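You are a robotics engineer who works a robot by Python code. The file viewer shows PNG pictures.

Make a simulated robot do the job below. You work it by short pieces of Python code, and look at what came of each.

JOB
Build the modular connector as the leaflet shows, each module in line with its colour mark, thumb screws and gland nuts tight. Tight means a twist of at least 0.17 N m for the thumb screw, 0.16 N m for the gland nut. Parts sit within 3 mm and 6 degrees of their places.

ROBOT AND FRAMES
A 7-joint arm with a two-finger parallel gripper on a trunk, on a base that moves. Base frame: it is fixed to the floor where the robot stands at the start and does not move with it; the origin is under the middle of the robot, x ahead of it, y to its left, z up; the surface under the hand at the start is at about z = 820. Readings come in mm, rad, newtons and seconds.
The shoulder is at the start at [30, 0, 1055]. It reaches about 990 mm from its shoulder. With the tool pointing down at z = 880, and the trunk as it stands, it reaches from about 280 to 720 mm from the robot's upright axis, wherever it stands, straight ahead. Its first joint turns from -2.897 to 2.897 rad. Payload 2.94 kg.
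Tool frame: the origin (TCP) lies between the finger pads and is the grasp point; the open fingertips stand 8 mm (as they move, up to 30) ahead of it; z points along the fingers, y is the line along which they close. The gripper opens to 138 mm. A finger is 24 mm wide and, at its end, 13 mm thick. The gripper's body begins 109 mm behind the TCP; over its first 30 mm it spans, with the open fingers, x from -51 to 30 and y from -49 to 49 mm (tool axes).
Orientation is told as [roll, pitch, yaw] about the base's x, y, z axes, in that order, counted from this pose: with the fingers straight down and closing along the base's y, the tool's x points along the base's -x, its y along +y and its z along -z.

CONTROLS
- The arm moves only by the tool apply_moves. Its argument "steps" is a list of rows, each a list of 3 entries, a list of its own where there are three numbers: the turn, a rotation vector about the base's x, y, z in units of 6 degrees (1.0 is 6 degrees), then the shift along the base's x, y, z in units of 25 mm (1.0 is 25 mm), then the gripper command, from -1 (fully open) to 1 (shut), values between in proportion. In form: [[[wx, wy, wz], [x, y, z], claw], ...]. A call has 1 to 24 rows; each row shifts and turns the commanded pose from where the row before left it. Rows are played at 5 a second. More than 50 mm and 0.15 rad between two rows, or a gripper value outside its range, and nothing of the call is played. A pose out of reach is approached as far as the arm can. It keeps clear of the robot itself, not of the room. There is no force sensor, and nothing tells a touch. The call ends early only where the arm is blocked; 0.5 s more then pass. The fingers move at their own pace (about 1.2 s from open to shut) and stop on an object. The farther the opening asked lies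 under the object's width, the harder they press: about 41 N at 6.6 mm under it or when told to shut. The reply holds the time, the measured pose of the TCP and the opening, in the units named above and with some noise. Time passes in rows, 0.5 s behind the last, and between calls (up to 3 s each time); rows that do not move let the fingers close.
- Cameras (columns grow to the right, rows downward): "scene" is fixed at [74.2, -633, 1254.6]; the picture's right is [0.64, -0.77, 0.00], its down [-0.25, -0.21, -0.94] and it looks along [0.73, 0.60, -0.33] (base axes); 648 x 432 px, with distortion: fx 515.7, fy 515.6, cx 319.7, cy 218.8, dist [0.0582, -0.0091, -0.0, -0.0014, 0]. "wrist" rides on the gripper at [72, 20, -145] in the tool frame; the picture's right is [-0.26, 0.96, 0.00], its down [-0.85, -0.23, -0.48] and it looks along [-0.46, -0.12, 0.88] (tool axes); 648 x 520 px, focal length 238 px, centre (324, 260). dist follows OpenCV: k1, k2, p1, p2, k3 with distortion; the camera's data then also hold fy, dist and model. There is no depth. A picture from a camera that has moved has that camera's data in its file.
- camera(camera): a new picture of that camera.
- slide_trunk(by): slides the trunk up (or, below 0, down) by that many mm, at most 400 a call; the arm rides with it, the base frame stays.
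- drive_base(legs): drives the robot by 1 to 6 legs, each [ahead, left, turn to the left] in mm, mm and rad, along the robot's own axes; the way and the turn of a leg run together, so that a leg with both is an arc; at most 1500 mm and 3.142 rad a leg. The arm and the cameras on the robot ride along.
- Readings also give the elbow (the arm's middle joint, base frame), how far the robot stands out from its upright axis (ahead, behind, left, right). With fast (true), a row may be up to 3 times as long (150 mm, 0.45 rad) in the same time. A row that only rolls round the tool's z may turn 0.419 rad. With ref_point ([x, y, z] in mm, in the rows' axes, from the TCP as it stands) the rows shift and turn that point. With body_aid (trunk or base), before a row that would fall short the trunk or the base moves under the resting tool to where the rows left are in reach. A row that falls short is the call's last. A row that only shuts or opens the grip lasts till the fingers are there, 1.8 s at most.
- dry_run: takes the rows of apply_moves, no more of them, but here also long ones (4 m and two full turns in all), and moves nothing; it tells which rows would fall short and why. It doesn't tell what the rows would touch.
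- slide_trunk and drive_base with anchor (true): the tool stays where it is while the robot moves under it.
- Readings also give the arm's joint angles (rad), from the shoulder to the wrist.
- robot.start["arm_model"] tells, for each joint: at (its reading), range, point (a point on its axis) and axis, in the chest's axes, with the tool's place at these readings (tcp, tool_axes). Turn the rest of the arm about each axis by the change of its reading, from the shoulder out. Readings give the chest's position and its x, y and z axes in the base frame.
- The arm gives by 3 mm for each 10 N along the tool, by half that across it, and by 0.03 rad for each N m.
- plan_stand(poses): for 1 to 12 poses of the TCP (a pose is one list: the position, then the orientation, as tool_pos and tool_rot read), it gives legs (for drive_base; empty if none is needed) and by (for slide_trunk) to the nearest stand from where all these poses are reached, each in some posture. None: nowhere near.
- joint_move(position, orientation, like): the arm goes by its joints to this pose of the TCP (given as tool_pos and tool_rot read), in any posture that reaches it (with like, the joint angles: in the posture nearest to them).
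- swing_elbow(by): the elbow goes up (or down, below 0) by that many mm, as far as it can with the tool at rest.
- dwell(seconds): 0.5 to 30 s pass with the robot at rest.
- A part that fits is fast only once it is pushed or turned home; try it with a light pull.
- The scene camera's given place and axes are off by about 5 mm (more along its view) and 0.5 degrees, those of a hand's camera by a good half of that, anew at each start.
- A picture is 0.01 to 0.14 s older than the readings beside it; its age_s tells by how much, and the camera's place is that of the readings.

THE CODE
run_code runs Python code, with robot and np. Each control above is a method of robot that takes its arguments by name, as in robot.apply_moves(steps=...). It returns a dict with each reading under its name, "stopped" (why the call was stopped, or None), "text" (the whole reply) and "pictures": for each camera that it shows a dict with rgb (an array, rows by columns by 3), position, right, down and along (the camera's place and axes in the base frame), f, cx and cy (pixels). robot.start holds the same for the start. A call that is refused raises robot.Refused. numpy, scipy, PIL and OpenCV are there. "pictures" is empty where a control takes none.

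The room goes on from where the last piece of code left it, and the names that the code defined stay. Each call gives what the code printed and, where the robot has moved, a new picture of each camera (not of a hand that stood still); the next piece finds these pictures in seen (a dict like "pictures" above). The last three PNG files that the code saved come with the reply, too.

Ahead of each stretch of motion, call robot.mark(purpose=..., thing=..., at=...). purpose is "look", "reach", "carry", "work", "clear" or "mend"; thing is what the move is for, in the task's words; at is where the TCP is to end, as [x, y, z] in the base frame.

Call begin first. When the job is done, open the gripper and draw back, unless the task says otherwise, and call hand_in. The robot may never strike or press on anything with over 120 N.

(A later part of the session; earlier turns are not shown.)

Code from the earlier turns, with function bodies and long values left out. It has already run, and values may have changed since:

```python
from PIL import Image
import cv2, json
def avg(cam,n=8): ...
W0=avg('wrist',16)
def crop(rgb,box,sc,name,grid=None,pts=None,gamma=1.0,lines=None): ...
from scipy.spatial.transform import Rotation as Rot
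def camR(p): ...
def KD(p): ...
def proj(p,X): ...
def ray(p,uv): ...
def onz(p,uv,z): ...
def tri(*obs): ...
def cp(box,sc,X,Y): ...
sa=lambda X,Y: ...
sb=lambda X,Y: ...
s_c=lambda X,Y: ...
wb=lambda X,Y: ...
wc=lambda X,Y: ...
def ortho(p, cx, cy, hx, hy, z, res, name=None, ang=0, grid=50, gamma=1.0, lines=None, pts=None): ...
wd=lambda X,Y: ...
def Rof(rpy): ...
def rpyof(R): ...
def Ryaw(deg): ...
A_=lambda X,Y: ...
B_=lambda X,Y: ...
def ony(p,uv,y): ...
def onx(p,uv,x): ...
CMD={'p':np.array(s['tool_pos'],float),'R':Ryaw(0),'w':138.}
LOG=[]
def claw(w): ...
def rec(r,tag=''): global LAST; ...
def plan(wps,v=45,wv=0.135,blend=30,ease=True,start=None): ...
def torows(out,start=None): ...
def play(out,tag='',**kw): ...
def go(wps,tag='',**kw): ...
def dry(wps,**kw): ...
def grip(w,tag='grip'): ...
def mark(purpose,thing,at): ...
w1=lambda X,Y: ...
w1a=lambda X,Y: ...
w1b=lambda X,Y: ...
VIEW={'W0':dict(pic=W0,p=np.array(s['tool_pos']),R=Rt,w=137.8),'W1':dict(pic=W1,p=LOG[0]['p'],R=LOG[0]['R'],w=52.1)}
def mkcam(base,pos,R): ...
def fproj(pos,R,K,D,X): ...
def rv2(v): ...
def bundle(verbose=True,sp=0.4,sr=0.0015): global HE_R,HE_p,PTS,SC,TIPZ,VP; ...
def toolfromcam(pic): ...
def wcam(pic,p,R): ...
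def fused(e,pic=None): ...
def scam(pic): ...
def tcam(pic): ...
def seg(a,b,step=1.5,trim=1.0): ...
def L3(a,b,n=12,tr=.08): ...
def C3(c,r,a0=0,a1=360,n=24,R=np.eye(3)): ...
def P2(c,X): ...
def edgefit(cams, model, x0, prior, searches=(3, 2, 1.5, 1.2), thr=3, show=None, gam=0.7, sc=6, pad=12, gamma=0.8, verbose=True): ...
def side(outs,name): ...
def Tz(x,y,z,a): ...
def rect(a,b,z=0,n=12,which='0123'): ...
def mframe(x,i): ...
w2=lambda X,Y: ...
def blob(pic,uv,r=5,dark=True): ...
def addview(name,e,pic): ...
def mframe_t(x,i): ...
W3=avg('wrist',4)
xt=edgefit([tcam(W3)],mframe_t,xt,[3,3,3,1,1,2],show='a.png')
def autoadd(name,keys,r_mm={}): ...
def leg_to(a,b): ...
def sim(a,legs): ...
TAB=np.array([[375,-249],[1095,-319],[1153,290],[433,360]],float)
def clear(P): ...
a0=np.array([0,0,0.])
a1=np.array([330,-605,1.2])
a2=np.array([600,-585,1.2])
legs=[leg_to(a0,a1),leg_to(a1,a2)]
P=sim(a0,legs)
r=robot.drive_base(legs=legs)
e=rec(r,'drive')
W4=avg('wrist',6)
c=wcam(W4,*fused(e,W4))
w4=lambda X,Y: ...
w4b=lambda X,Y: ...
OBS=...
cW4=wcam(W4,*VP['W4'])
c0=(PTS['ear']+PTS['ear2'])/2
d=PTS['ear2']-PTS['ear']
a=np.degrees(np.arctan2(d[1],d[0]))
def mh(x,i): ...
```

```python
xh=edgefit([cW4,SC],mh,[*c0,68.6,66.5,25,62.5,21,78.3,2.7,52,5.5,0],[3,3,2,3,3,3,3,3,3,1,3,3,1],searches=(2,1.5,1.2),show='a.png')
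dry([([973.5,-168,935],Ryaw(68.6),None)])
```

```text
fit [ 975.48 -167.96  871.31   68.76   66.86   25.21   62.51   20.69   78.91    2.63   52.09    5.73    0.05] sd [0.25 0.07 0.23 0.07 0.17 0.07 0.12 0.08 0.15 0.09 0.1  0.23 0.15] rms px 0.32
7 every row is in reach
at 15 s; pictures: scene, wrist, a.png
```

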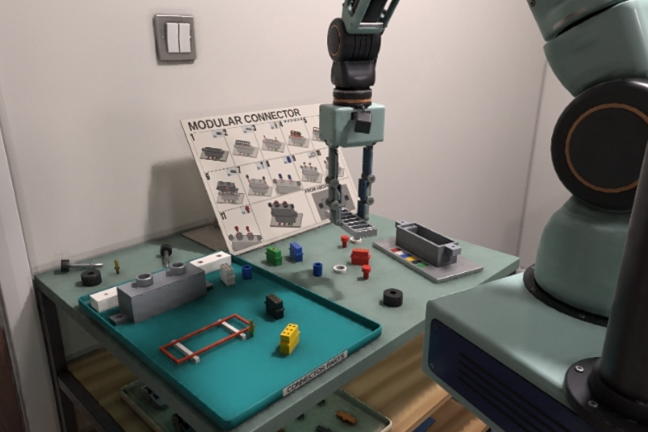

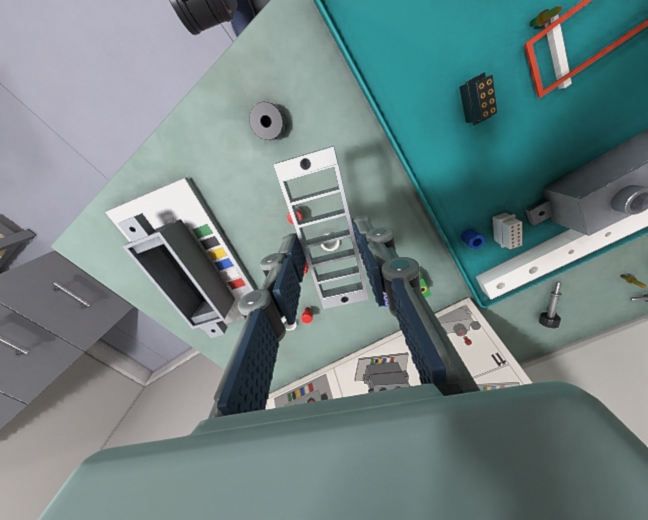

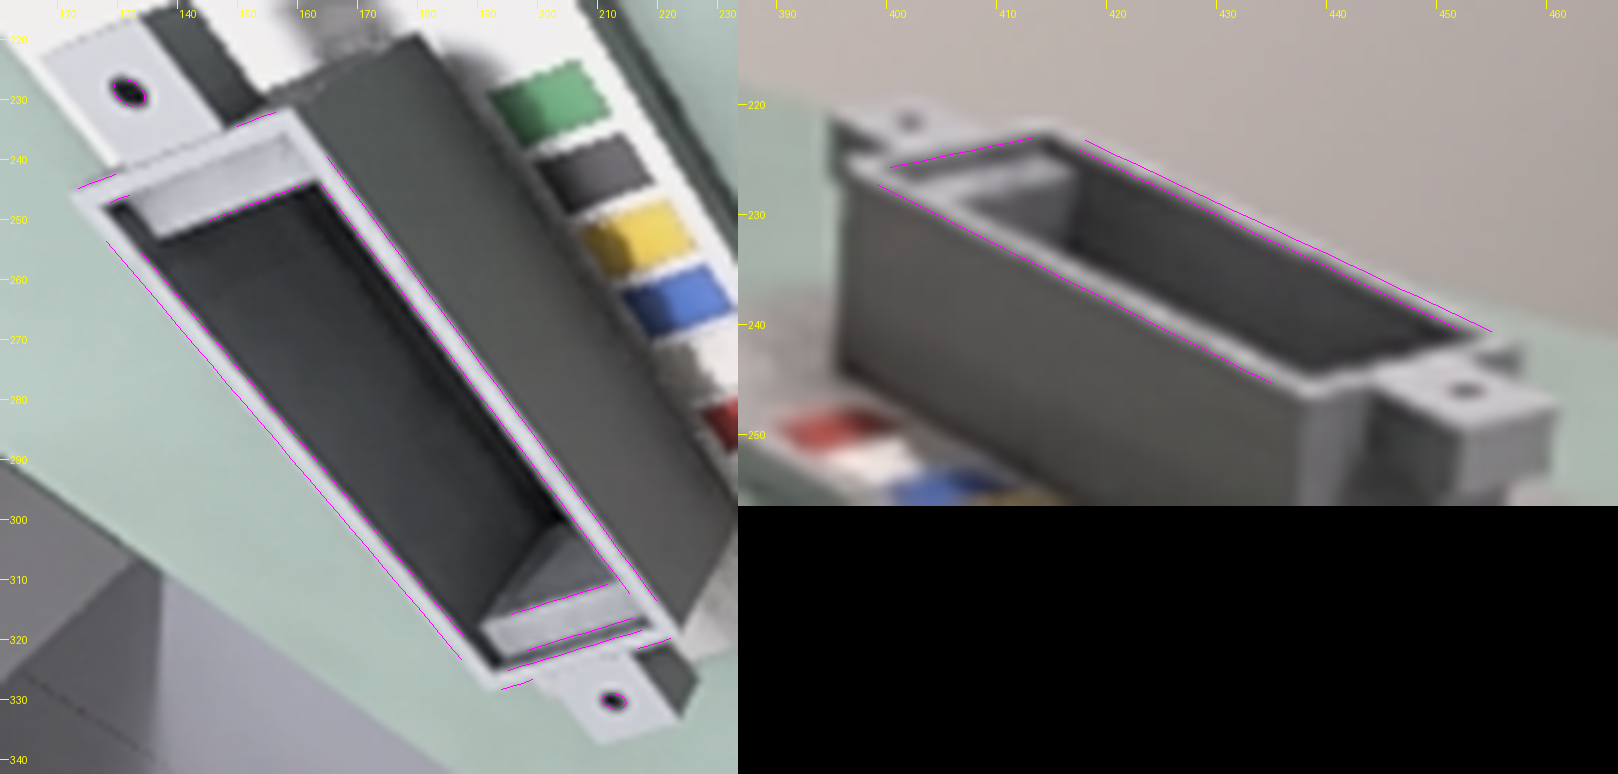

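```python
mark('carry','frame',[974.5,-168,890])
e=go([([965,-166,950],Ryaw(68.7),None),([974.5,-167.5,922],None,None,25)],'over housing')
W5=avg('wrist',6); addview('W5',e,W5); S5=avg('scene',4)
p5,R5=fused(e,W5); print(toolfromcam(W5)[0],np.degrees(rpyof(R5)))
c=wcam(W5,p5,R5)
crop(W5,(230,100,440,350),5,'a.png',20,gamma=.8,lines=[P2(c,l) for l in mh(xh,0)])
crop(S5,(370,170,490,290),8,'b.png',20)
```

```text
[5] over housing t=17.1 pos=[ 975.3 -167.2  924.7] rpy=[-0.1 -0.5 68.7] w=40.7 err=[0.8 0.3 2.7] rerr(mrad)=[ 7. -5. -0.] q=[ 0.28  0.7  -0.16  1.66  0.14  0.79 -0.5 ] 
[ 975.13 -167.71  923.62] [-0.12 -0.46 68.71]
at 17 s; pictures: scene, wrist, a.png, b.png
```

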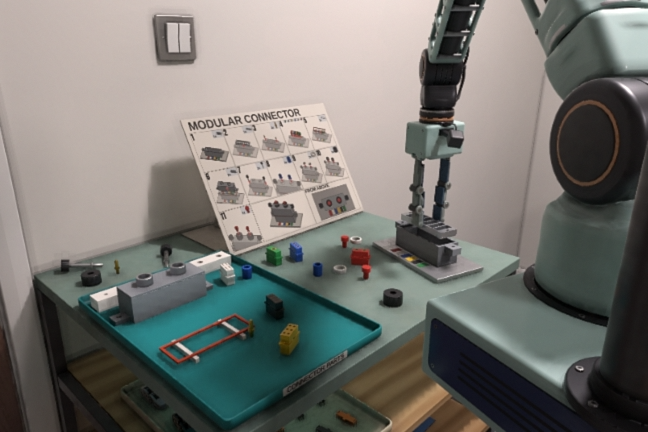

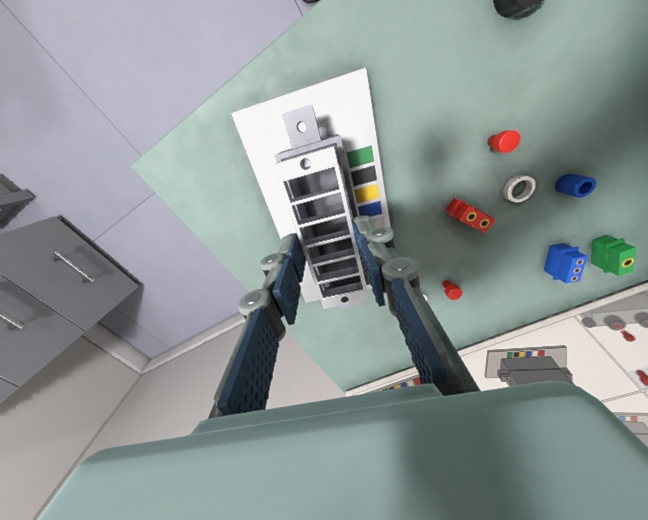

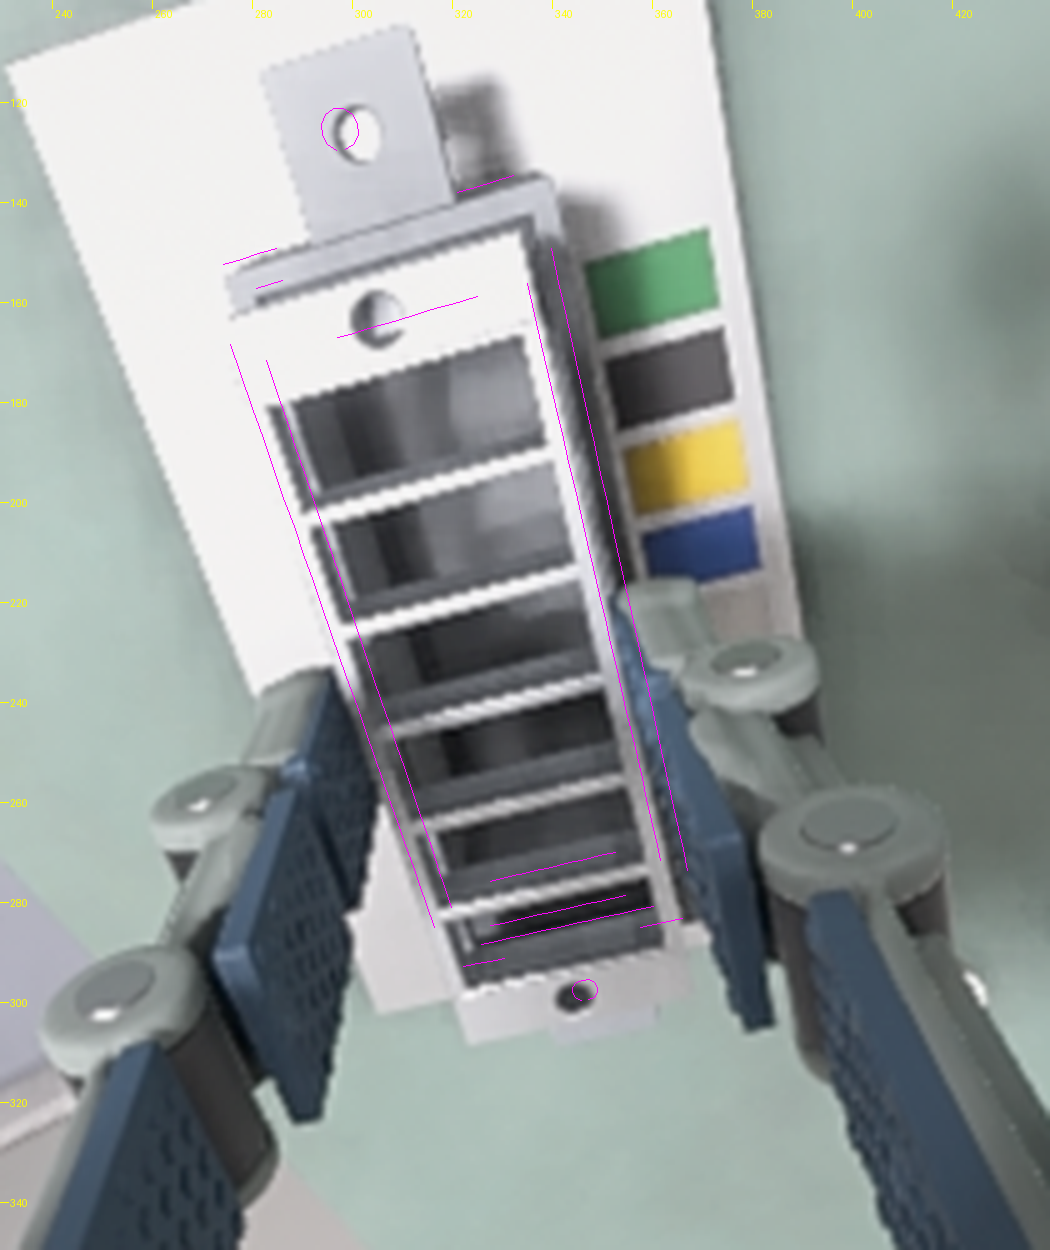

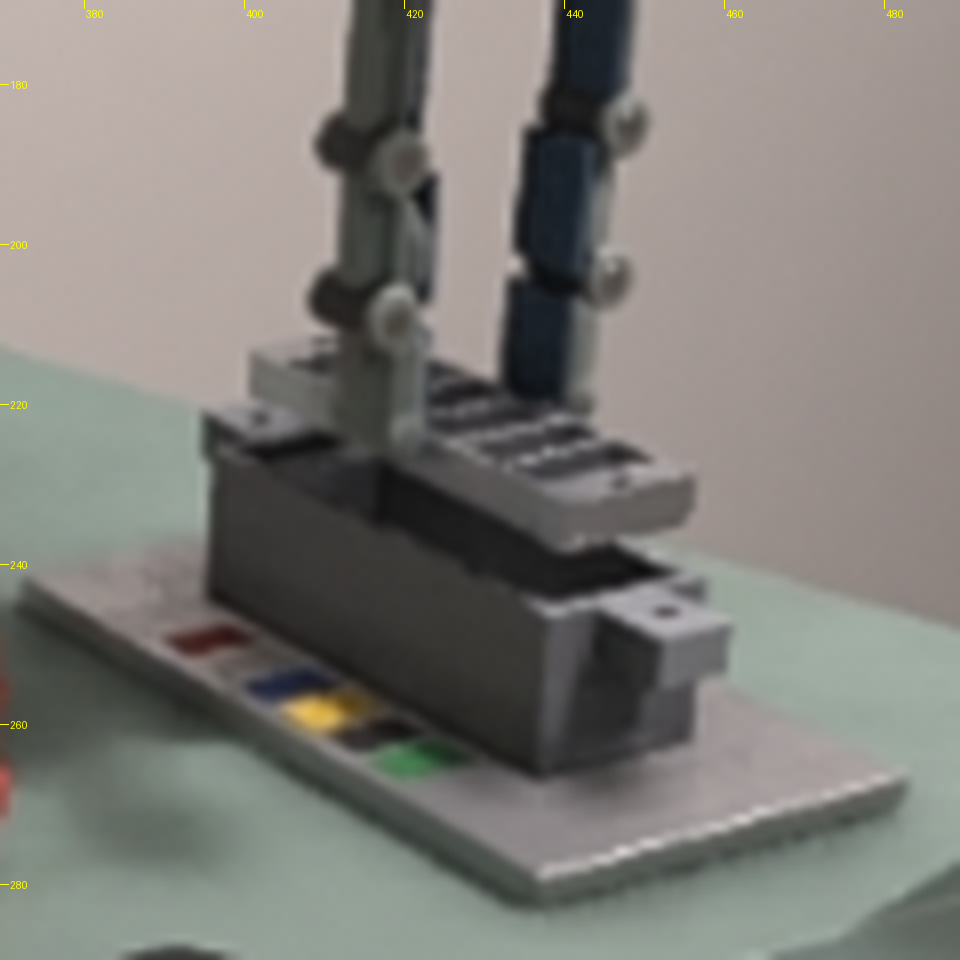

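```python
w5=lambda X,Y:cp((230,100),5,X,Y)
c=wcam(W5,p5,R5)
crop(W5,(220,55,400,180),7,'a.png',10,gamma=1.6,pts=P2(c,np.array(list(PTS.values()))))
crop(W5,(430,110,648,310),6,'b.png',10,pts=P2(c,np.array(list(PTS.values()))))
r=robot.camera(camera='wrist'); print(r['pictures']['wrist']['position'],W5['position'],r['pictures']['wrist']['age_s'])
```

```text
[ 929.7 -228.1 1068.3] [ 929.7 -228.1 1068.3] 0.04
at 17 s; pictures: a.png, b.png
```

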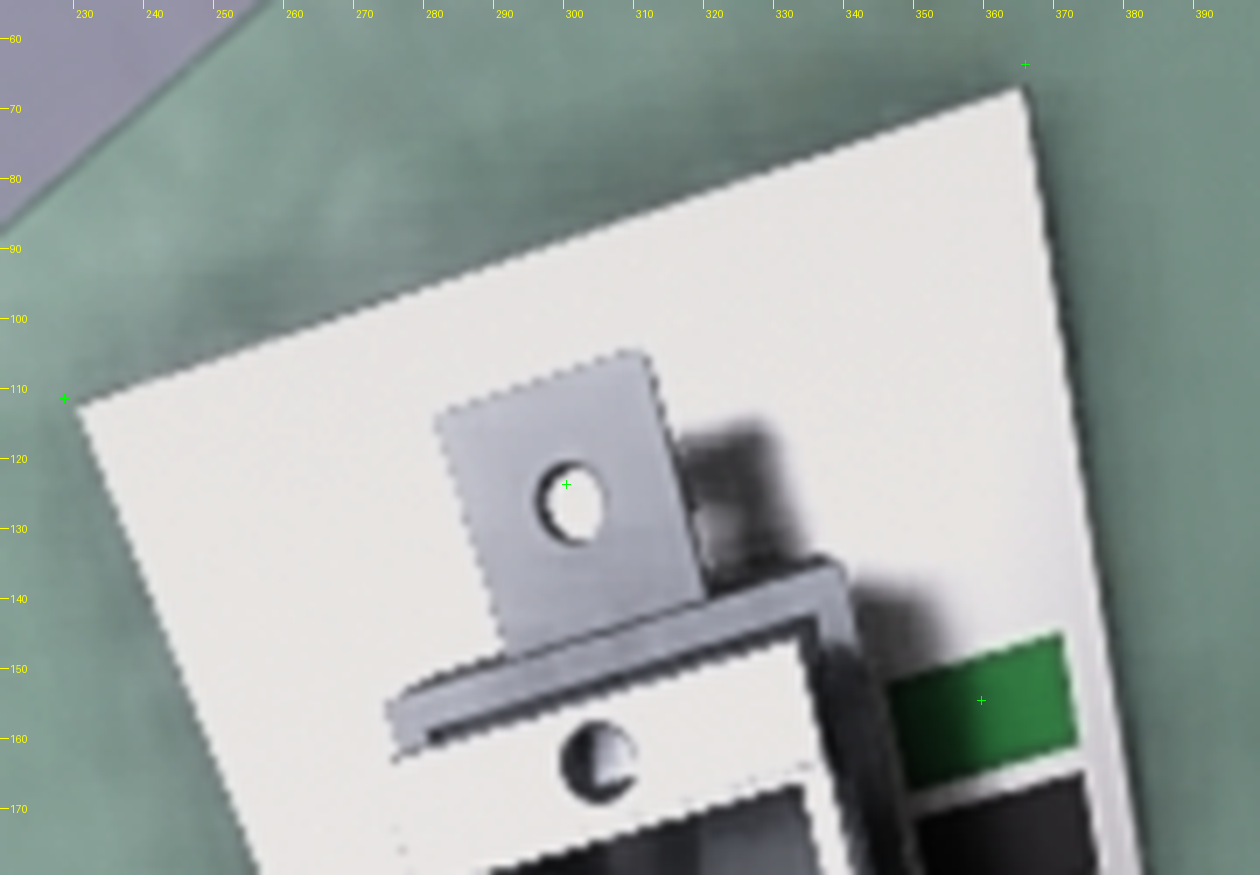

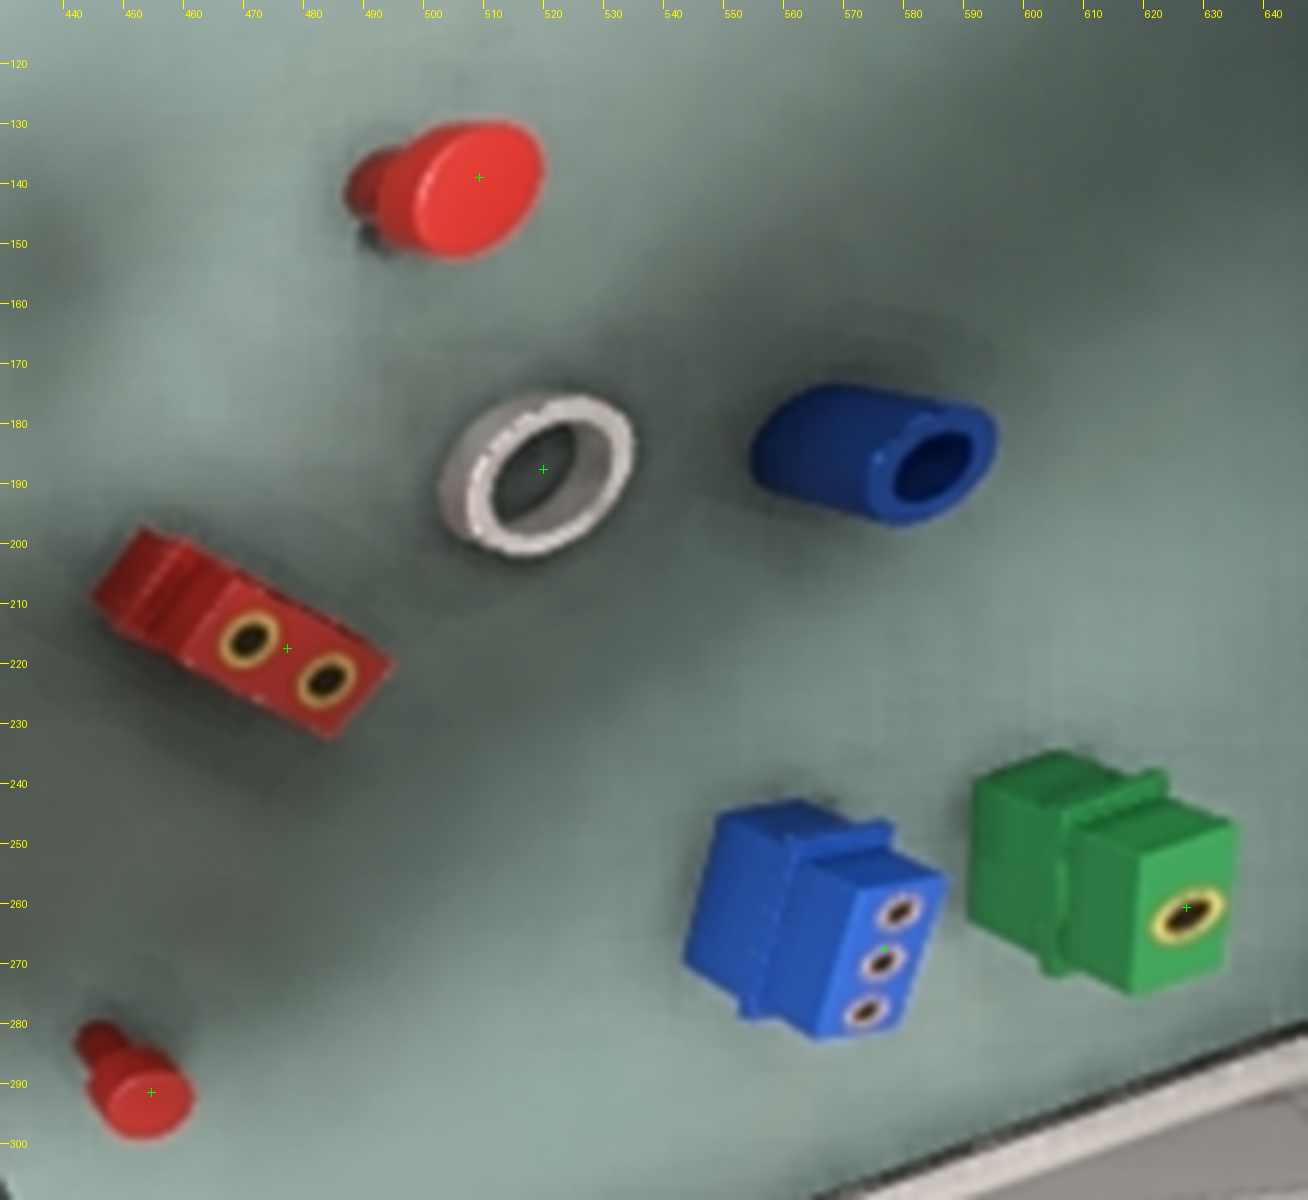

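```python
r=robot.dwell(seconds=0.5); e=rec(r,'rest'); W6=avg('wrist',6)
print(toolfromcam(W6)[0],np.degrees(rpyof(toolfromcam(W6)[1])))
for pic in (W5,W6): print(blob(pic,(627,262),5),blob(pic,(471,216),4),blob(pic,(585,187),8),blob(pic,(359,155),16))
```

```text
[6] rest t=17.6 pos=[ 975.2 -167.2  924.7] rpy=[-0.1 -0.3 68.6] w=40.7 err=[0.7 0.3 2.7] rerr(mrad)=[ 5. -3. -2.] q=[ 0.28  0.7  -0.16  1.66  0.14  0.79 -0.5 ] 
[ 975.07 -167.68  923.67] [-0.11 -0.42 68.72]
[627.61 262.1 ] [471.08 216.29] [584.89 187.28] [349.7  164.38]
[627.36 262.21] [470.83 216.42] [584.75 187.37] [349.61 164.65]
at 18 s; pictures: scene, wrist
```

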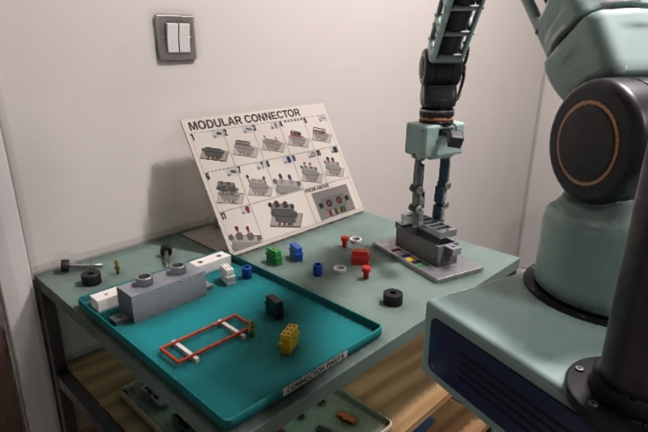

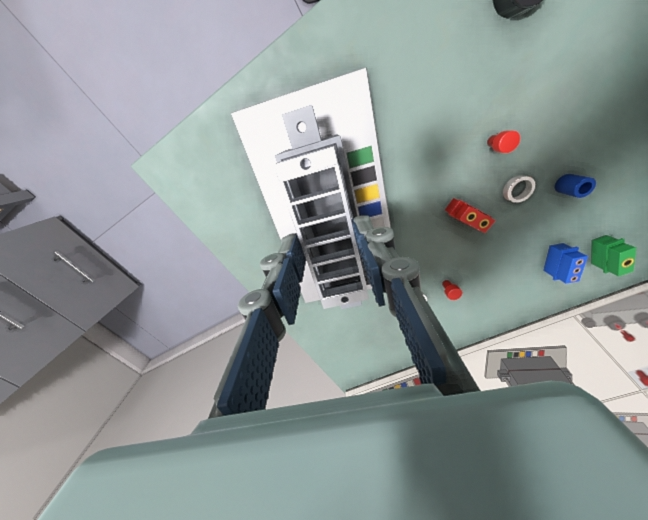

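```python
w5a=lambda X,Y:cp((220,55),7,X,Y); w5b=lambda X,Y:cp((430,110),6,X,Y)
for k,uv,sg in [('ear',w5a(573,503),.3),('plate1',w5a(1023,86),.6),('plate3',w5a(76,407),.6),('mgreen',w5a(981,714),.5),('plug1',w5b(480,189),.5),('ring1',w5b(551,475),.5),('redM',w5b(288,659),.3),('blueM',w5b(882,962),.3),('green',w5b(1188,915),.3),('plug2',w5b(149,1104),.5),('blue2',w5b(933,467),.3)]:
    OBS.append(('W5',k,uv,sg))
OBS+=[('W0','blue2',wc(549,261),.3),('S','blue2',sb(1343,193),.5)]
so=bundle(sp=.6,sr=.0025)
cW4=wcam(W4,*VP['W4']); cW0=wcam(W0,*VP['W0']); cW5=wcam(W5,*VP['W5'])
print(PTS['ear'],PTS['ear2'],np.linalg.norm(PTS['ear']-PTS['ear2']))
def mh2(x,i):
    if i<2: return mh(x,i)
    T=Tz(*x[:4])
    return [T(l) for l in [C3([-x[8],0,x[12]],x[9],n=16),L3([-x[4],13,0],[-x[4],23,0],4),L3([-x[4],-13,0],[-x[4],-20,0],4),L3([-x[6],-19,0],[-x[6],19,0],12),L3([-x[4],x[5],0],[-50,x[5],0],5),L3([-x[4],-x[5],0],[-60,-x[5],0],3),L3([-62,-x[7],0],[-57,-x[7],0],3)]]
xh=edgefit([cW4,SC,cW5],mh2,[*(PTS['ear']+PTS['ear2'])/2,68.7,*xh[4:]],[3,3,2,3,3,3,3,3,3,1,3,3,.3],searches=(2,1.5,1.2),show='a.png')
```

```text
cost 30.867148423972438 183 he [ 0.36 -3.6   0.01 -0.17  0.46 -0.16] [0.44 0.39 2.27 1.91 1.97 1.45] 
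sc [ 9.49  5.95  0.25  4.89 -4.44 -4.32] [1.36 1.71 2.77 2.36 1.88 1.76] 
tip {'W0': np.float64(5.453176825118151), 'W1': np.float64(26.994470601173248), 'W2': np.float64(27.16651881231506)} 11.377620648724223 1.117420287420892
W0 gask2 [-1.01  0.25]
W1 hood c1 [-1.12 -0.26]
W0 tip-11w [-0.07  1.25]
W1 tip11s [ 0.72 -0.06]
W0 [-0.19 -0.23  0.17  0.42 -0.55  0.9 ]
W1 [ 0.05 -0.33 -0.14 -0.21 -0.04  0.1 ]
W2 [ 0.13  0.39 -0.19  0.18  0.8  -0.23]
W3 [ 0.07  0.19  0.18  0.73 -0.33  0.02]
W4 [ 0.01  0.44  0.08  0.39 -0.89  0.2 ]
W5 [-0.17 -0.55 -0.09 -1.17 -0.03  0.34]
[ 944.8  -240.03  874.36] [1002.25  -94.43  873.53] 156.52499454229624
fit [ 973.48 -167.37  873.64   68.56   66.47   25.13   62.1    20.42   78.03    2.67   51.58    5.35    0.26] sd [0.13 0.06 0.13 0.07 0.13 0.07 0.08 0.09 0.11 0.07 0.09 0.22 0.15] rms px 0.35
at 18 s; pictures: none, as the robot has not moved
```

```python
def side(outs,name):
    im=Image.new('RGB',(sum(o.width for o in outs),max(o.height for o in outs)));X=0
    for o in outs: im.paste(o,(X,0));X+=o.width
    if im.width>1800: im=im.resize((1800,int(im.height*1800/im.width)),Image.LANCZOS)
    im.save(name)
xt=edgefit([tcam(W4)],mframe_t,xt,[3,3,3,1,1,2])
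def correct(cur,des):
    # cur, des: (p,R) in the measured frame -> new command
    return CMD['p']+(des[0]-cur[0]), des[1]@cur[1].T@CMD['R']
Rd=Ryaw(68.6)@rv2(-np.radians([0,xt[4],xt[5]]))
pd=np.array([xh[0],xh[1],xh[2]+3+10.5])-Rd@xt[:3]
p,R=correct(VP['W5'],(pd,Rd)); print(p-CMD['p'],np.degrees(rpyof(R)))
e=go([(p,R,None,10)],'frame at rim')
W7=avg('wrist',6); p7,R7=fused(e,W7); print(toolfromcam(W7)[0],np.degrees(rpyof(R7)),pd)
def locate(pic,p,R,model,show=None,sp=1.0,sr=.1,**kw):
    # refine the tool pose from a fixed world model
    c=wcam(pic,p,R)
    def m(x,i):
        Q=rv2(np.radians(x[3:])); return [(l-p-x[:3])@Q+p for l in model]
    x=edgefit([c],m,np.zeros(6),[sp]*3+[sr]*3,show=show,**kw)
    return p+x[:3],rv2(np.radians(x[3:]))@R
# plate and marks as extra fixed edges
HT=Tz(*xh[:4])
def mplate(x,i):
    T=Tz(*x[:4]); a,b=x[4:6]
    if i==0: L=rect(a,b,which='1')+[L3([-a,b,0],[40,b,0]),L3([-a,-b,0],[-75,-b,0],5)]
    elif i==1: L=rect(a,b,which='01')
    else: L=rect(a,b,which='1')+[L3([-a,b,0],[-10,b,0]),L3([-a,-b,0],[-10,-b,0])]
    return [T(l) for l in L]
print(PTS['plate1'],PTS['plate2'],PTS['plate3'])
c0=(PTS['plate2']+PTS['plate3'])/2
xp=edgefit([cW4,SC,cW5],mplate,[*c0,68.6,np.linalg.norm(PTS['plate1']-PTS['plate2'])/2,np.linalg.norm(PTS['plate1']-PTS['plate3'])/2],[2]*6,searches=(2,1.5,1.2),show='b.png')
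p7,R7=locate(W7,p7,R7,mh2(xh,2)[:3]+mplate(xp,2),show='a.png'); print(p7-pd,np.degrees(Rot.from_matrix(R7@Rd.T).as_rotvec()))
```

```text
fit [ 0.32 -0.06 23.68 -0.68 -0.46 -0.27] sd [0.07 0.05 0.31 0.59 0.27 0.06] rms px 0.36
[ -1.43   1.13 -13.26] [ 0.14  0.86 68.3 ]
[7] frame at rim t=18.5 pos=[ 974.2 -165.3  910.1] rpy=[-0.1  0.9 68.7] w=40.7 err=[1.1 1.1 1.4] rerr(mrad)=[-2. -3.  7.] q=[ 0.27  0.74 -0.16  1.64  0.14  0.79 -0.49] 
[ 973.02 -165.22  908.46] [-0.04  0.92 68.71] [ 973.61 -166.88  910.81]
[ 881.61 -244.09  828.83] [956.11 -50.35 828.23] [ 989.46 -285.74  829.2 ]
fit [ 972.98 -168.15  829.06   68.87  103.81   57.74] sd [0.52 1.32 0.12 0.07 1.42 0.06] rms px 0.18
fit [ 0.32 -0.85  0.46  0.33  0.19  0.06] sd [0.17 0.12 0.26 0.1  0.09 0.07] rms px 0.24
[ 0.32  0.77 -1.06] [-0.11  0.32  0.44]
at 19 s; pictures: scene, wrist, b.png, a.png
```

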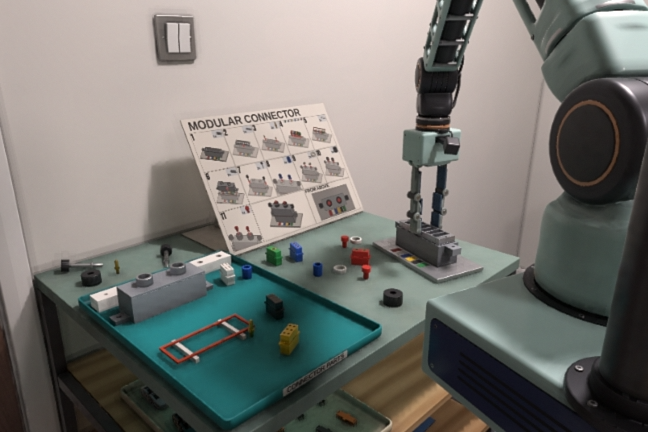

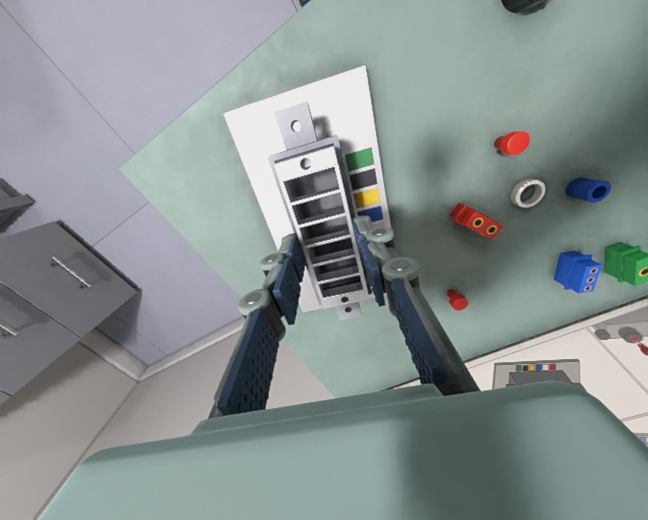

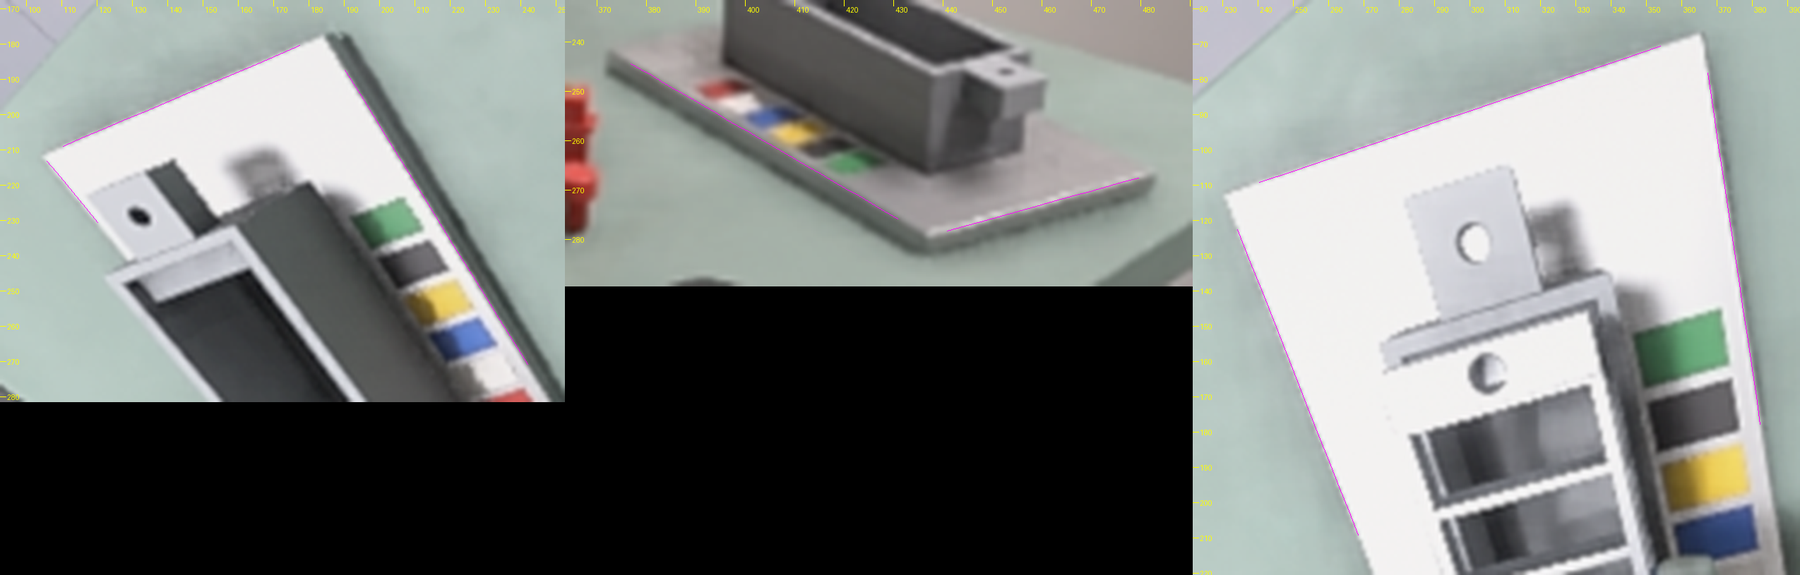

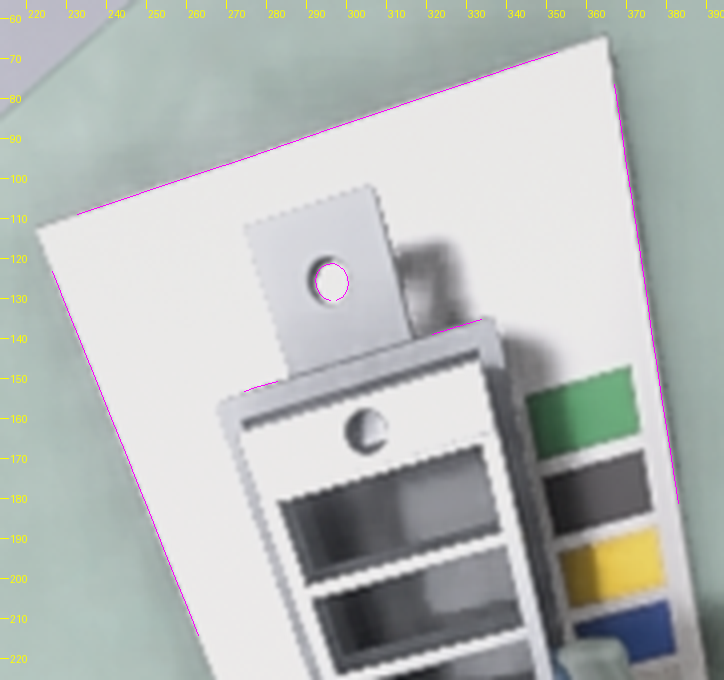

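```python
p7,R7=fused(LOG[7],W7); c7=wcam(W7,p7,R7)
def mhn(x,i):
    T=Tz(*x[:4])
    return [T(l) for l in [C3([-x[4],0,0],x[5],60,200,n=12),C3([x[4],0,0],x[5],n=12),L3([-x[6],13,0],[-x[6],22,0],4),L3([-x[6],-13,0],[-x[6],-22,0],4),L3([-x[7],-17,0],[-x[7],17,0],12),L3([-64,x[8],0],[-52,x[8],0],5),L3([-64,-x[8],0],[-20,-x[8],0],12),
       L3([-90,x[9],0],[-70,x[9],0],6),L3([-90,-x[9],0],[-70,-x[9],0],6),L3([70,x[9],0],[90,x[9],0],6),L3([72,-x[9],0],[90,-x[9],0],6),L3([x[10],-9,0],[x[10],9,0],6),L3([-x[10],-9,0],[-x[10],9,0],6)]]
xn=edgefit([c7],mhn,[973.3,-166.6,873.6,68.6,78.1,3.2,66.4,62.2,25.1,11.5,92],[2,2,.7,1,.2,.5,.2,.2,.2,1,1],searches=(2.5,1.5,1.2),show='a.png')
def mfr(x,i):
    T=Tz(*x[:4]); L=[C3([56.17,0,0],x[4],n=14),C3([-56.17,0,0],x[4],n=14),L3([-x[7],-17,0],[-x[7],17,0]),L3([x[7],-17,0],[x[7],17,0])]
    for k in range(6):
        xc=(k-2.5)*x[5]
        L+=[L3([xc-x[6],-14,0],[xc-x[6],14,0],6),L3([xc+x[6],-14,0],[xc+x[6],14,0],6),L3([xc-5,x[8],0],[xc+5,x[8],0],3),L3([xc-5,-x[8],0],[xc+5,-x[8],0],3)]
    return [T(l) for l in L]
f0=p7+R7@np.array([.3,0,23])
xfr=edgefit([c7],mfr,[*f0,68.7,3.2,17,7.5,61.5,17],[2,2,.7,1,.5,.5,.5,.3,1],searches=(2,1.5,1.2),show='b.png')
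print('frame-housing',xfr[:4]-xn[:4],R7.T@(xfr[:3]-p7))
```

```text
fit [ 973.31 -166.69  873.47   68.71   78.03    2.95   66.39   62.49   24.97   11.06   89.35] sd [0.09 0.12 0.34 0.04 0.15 0.07 0.13 0.13 0.09 0.07 0.18] rms px 0.27
fit [ 973.11 -166.24  886.18   68.8     3.35   16.96    7.21   61.5    17.4 ] sd [0.07 0.08 0.23 0.07 0.06 0.03 0.04 0.1  0.05] rms px 0.27
frame-housing [-0.2   0.45 12.71  0.09] [ 0.72  0.13 23.11]
at 19 s; pictures: a.png, b.png
```

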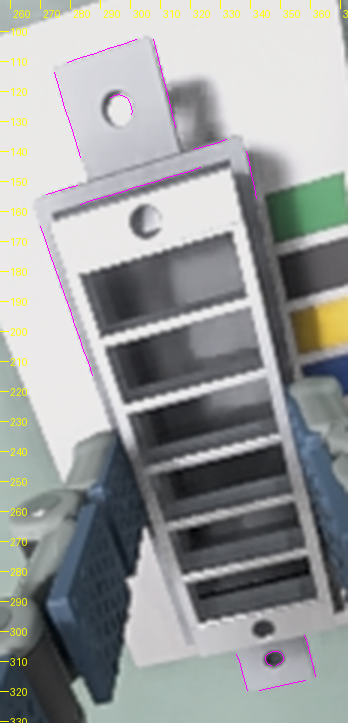

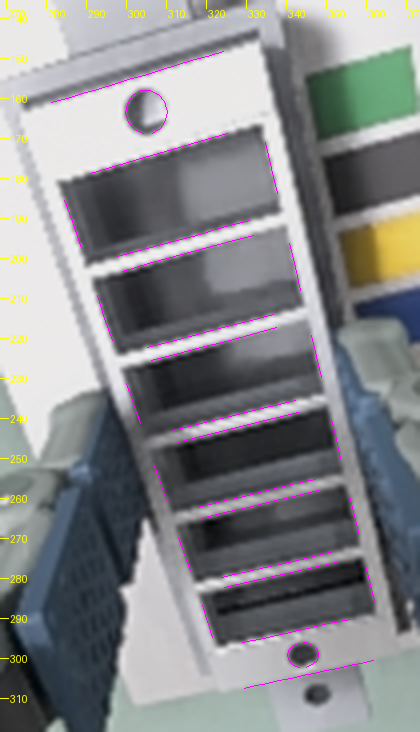

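```python
def look(n=4,scene=False):
    e=LAST; W=avg('wrist',n); e['W']=W; e['fp'],e['fR']=fused(e,W); e['c']=wcam(W,e['fp'],e['fR'])
    if scene: e['S']=scam(avg('scene',n))
    print('   fused',e['fp'],np.degrees(rpyof(e['fR'])),'f-err',(e['fp']-e['cp']).round(1))
    return e
R=CMD['R']@rv2(np.radians([0,-.4,0])); print(np.degrees(rpyof(R)))
p=CMD['p']+[.2,-.45,0]
mark('work','frame',p+[0,0,-8])
e=go([(p+[0,0,-1.5],R,None,3),(p+[0,0,-10.5],None,None,3)],'frame in'); e=look(4,True)
crop(e['W'],(240,90,420,350),4,'a.png',20,gamma=1.2); crop(e['S'],(385,190,475,280),10,'b.png',20)
```

```text
[ 0.14  0.46 68.3 ]
[8] frame in t=19.8 pos=[ 973.  -168.2  906.1] rpy=[ 0.1  0.3 68.4] w=40.7 err=[-0.3 -1.4  7.9] rerr(mrad)=[ 2. -1.  2.] q=[ 0.28  0.74 -0.15  1.65  0.15  0.77 -0.5 ] 
   fused [ 973.42 -167.06  905.09] [ 0.12  0.36 68.39] f-err [ 0.1 -0.2  6.9]
at 20 s; pictures: scene, wrist, a.png, b.png
```

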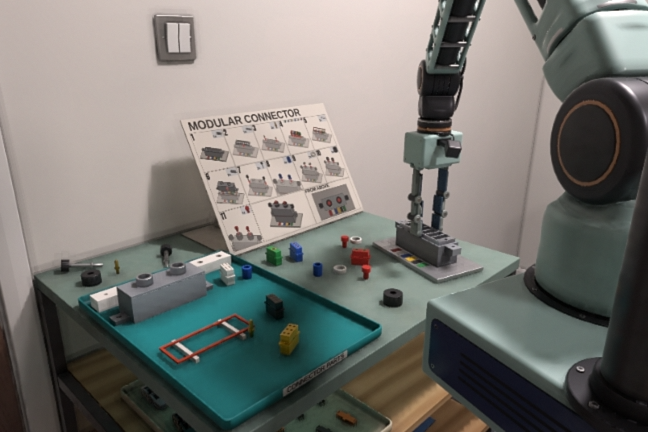

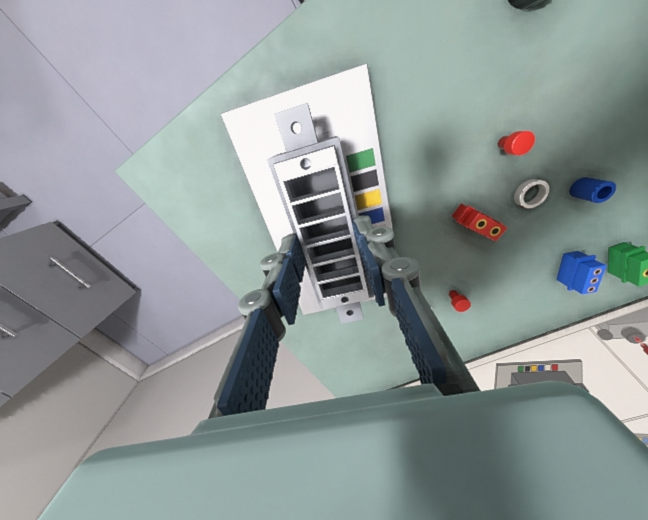

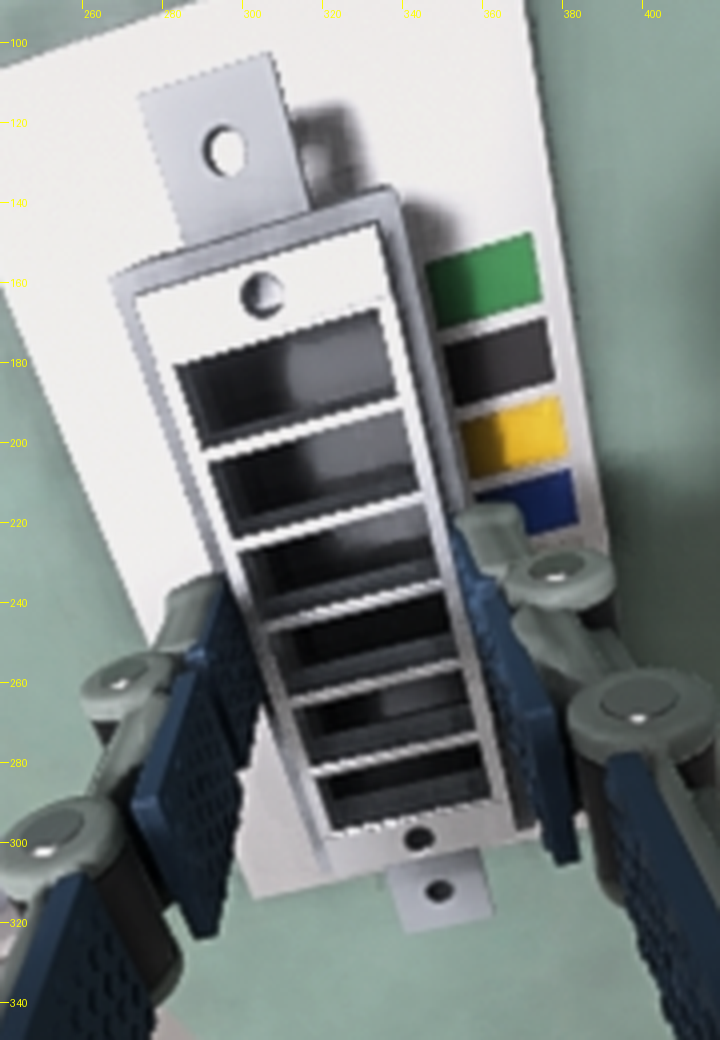

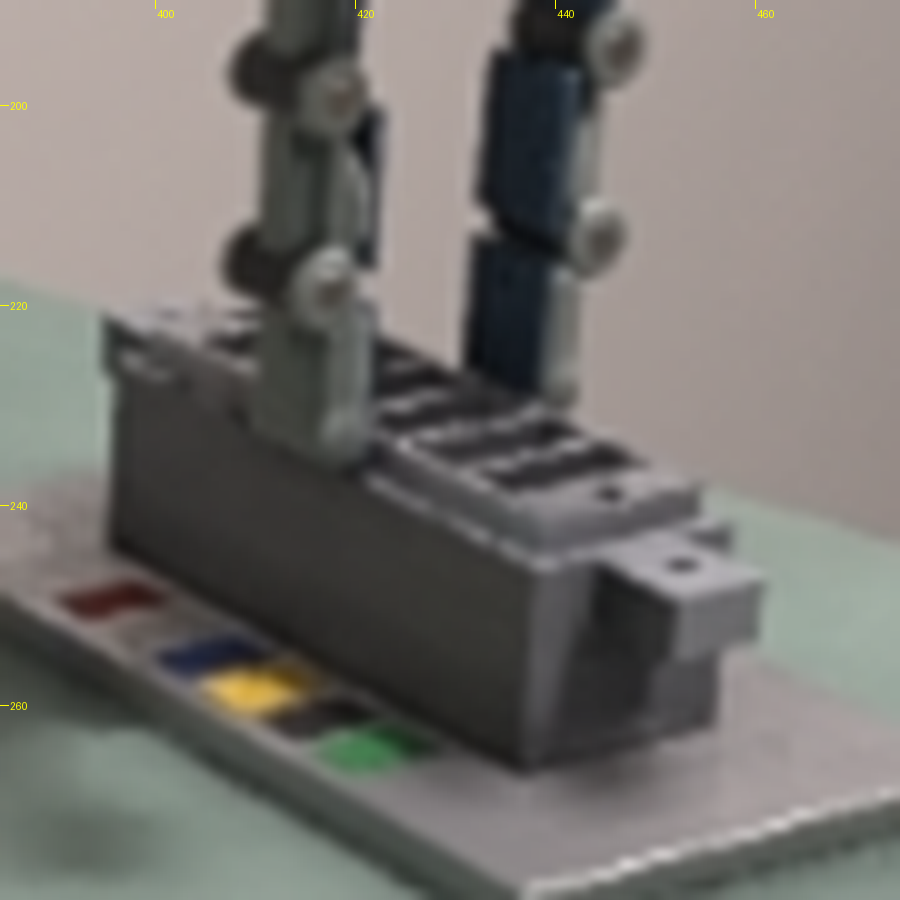

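```python
def relfit(e,z0):
    xn_=edgefit([e['c']],mhn,[973.3,-166.6,873.6,68.6,78.1,3.0,66.4,62.4,25.0,11.1,89.4],[2,2,.7,1,.1,.5,.1,.2,.1,.1,.1],searches=(2.5,1.5,1.2),show='a.png')
    xf_=edgefit([e['c']],mfr,[*z0,68.7,*xfr[4:]],[2,2,1.5,1,.5,.02,.1,.1,.1],searches=(2,1.5,1.2),show='b.png')
    print('frame-housing',xf_[:4]-xn_[:4],e['fR'].T@(xf_[:3]-e['fp'])); return xn_,xf_
relfit(e,e['fp']+e['fR']@[.7,.1,23.1])
```

```text
fit [ 973.1  -166.96  873.47   68.64   78.12    2.95   66.46   61.8    24.95   11.02   89.39] sd [0.06 0.07 0.19 0.04 0.08 0.07 0.1  0.09 0.06 0.07 0.08] rms px 0.34
fit [ 972.85 -167.88  882.61   68.42    3.32   16.97    7.18   61.35   17.32] sd [0.06 0.07 0.19 0.06 0.06 0.02 0.03 0.08 0.05] rms px 0.27
frame-housing [-0.26 -0.92  9.13 -0.22] [ 0.83  0.18 22.49]
at 20 s; pictures: a.png, b.png
```

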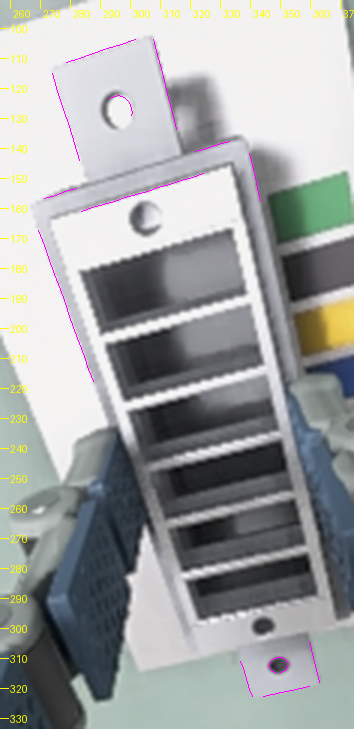

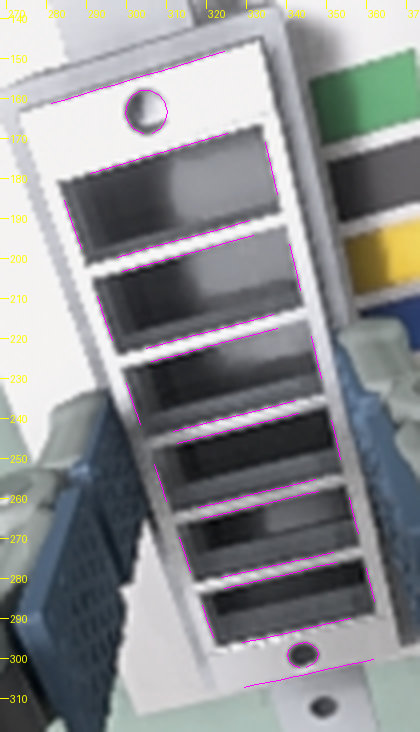

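```python
p=CMD['p']+[.15,.4,-5]
e=go([(p,None,None,2.5)],'frame press'); e=look(4,True)
relfit(e,e['fp']+e['fR']@[.7,.1,22.7])
crop(e['S'],(385,190,475,280),10,'c.png',20)
```

```text
[9] frame press t=20.8 pos=[ 973.  -168.2  906. ] rpy=[ 0.1  0.2 68.4] w=40.7 err=[-0.4 -1.8 12.8] rerr(mrad)=[ 4. -2.  2.] q=[ 0.29  0.75 -0.15  1.64  0.15  0.77 -0.5 ] 
   fused [ 972.66 -167.43  904.75] [ 0.14  0.25 68.5 ] f-err [-0.8 -1.  11.5]
fit [ 972.38 -167.3   873.18   68.7    78.15    2.95   66.49   61.79   24.94   10.97   89.35] sd [0.06 0.07 0.2  0.04 0.09 0.07 0.1  0.09 0.06 0.07 0.09] rms px 0.32
fit [ 972.13 -168.2   882.27   68.56    3.27   16.97    7.19   61.37   17.33] sd [0.06 0.07 0.19 0.06 0.06 0.02 0.03 0.08 0.05] rms px 0.25
frame-housing [-0.24 -0.9   9.09 -0.14] [ 0.81  0.16 22.49]
at 21 s; pictures: scene, wrist, a.png, b.png, c.png
```

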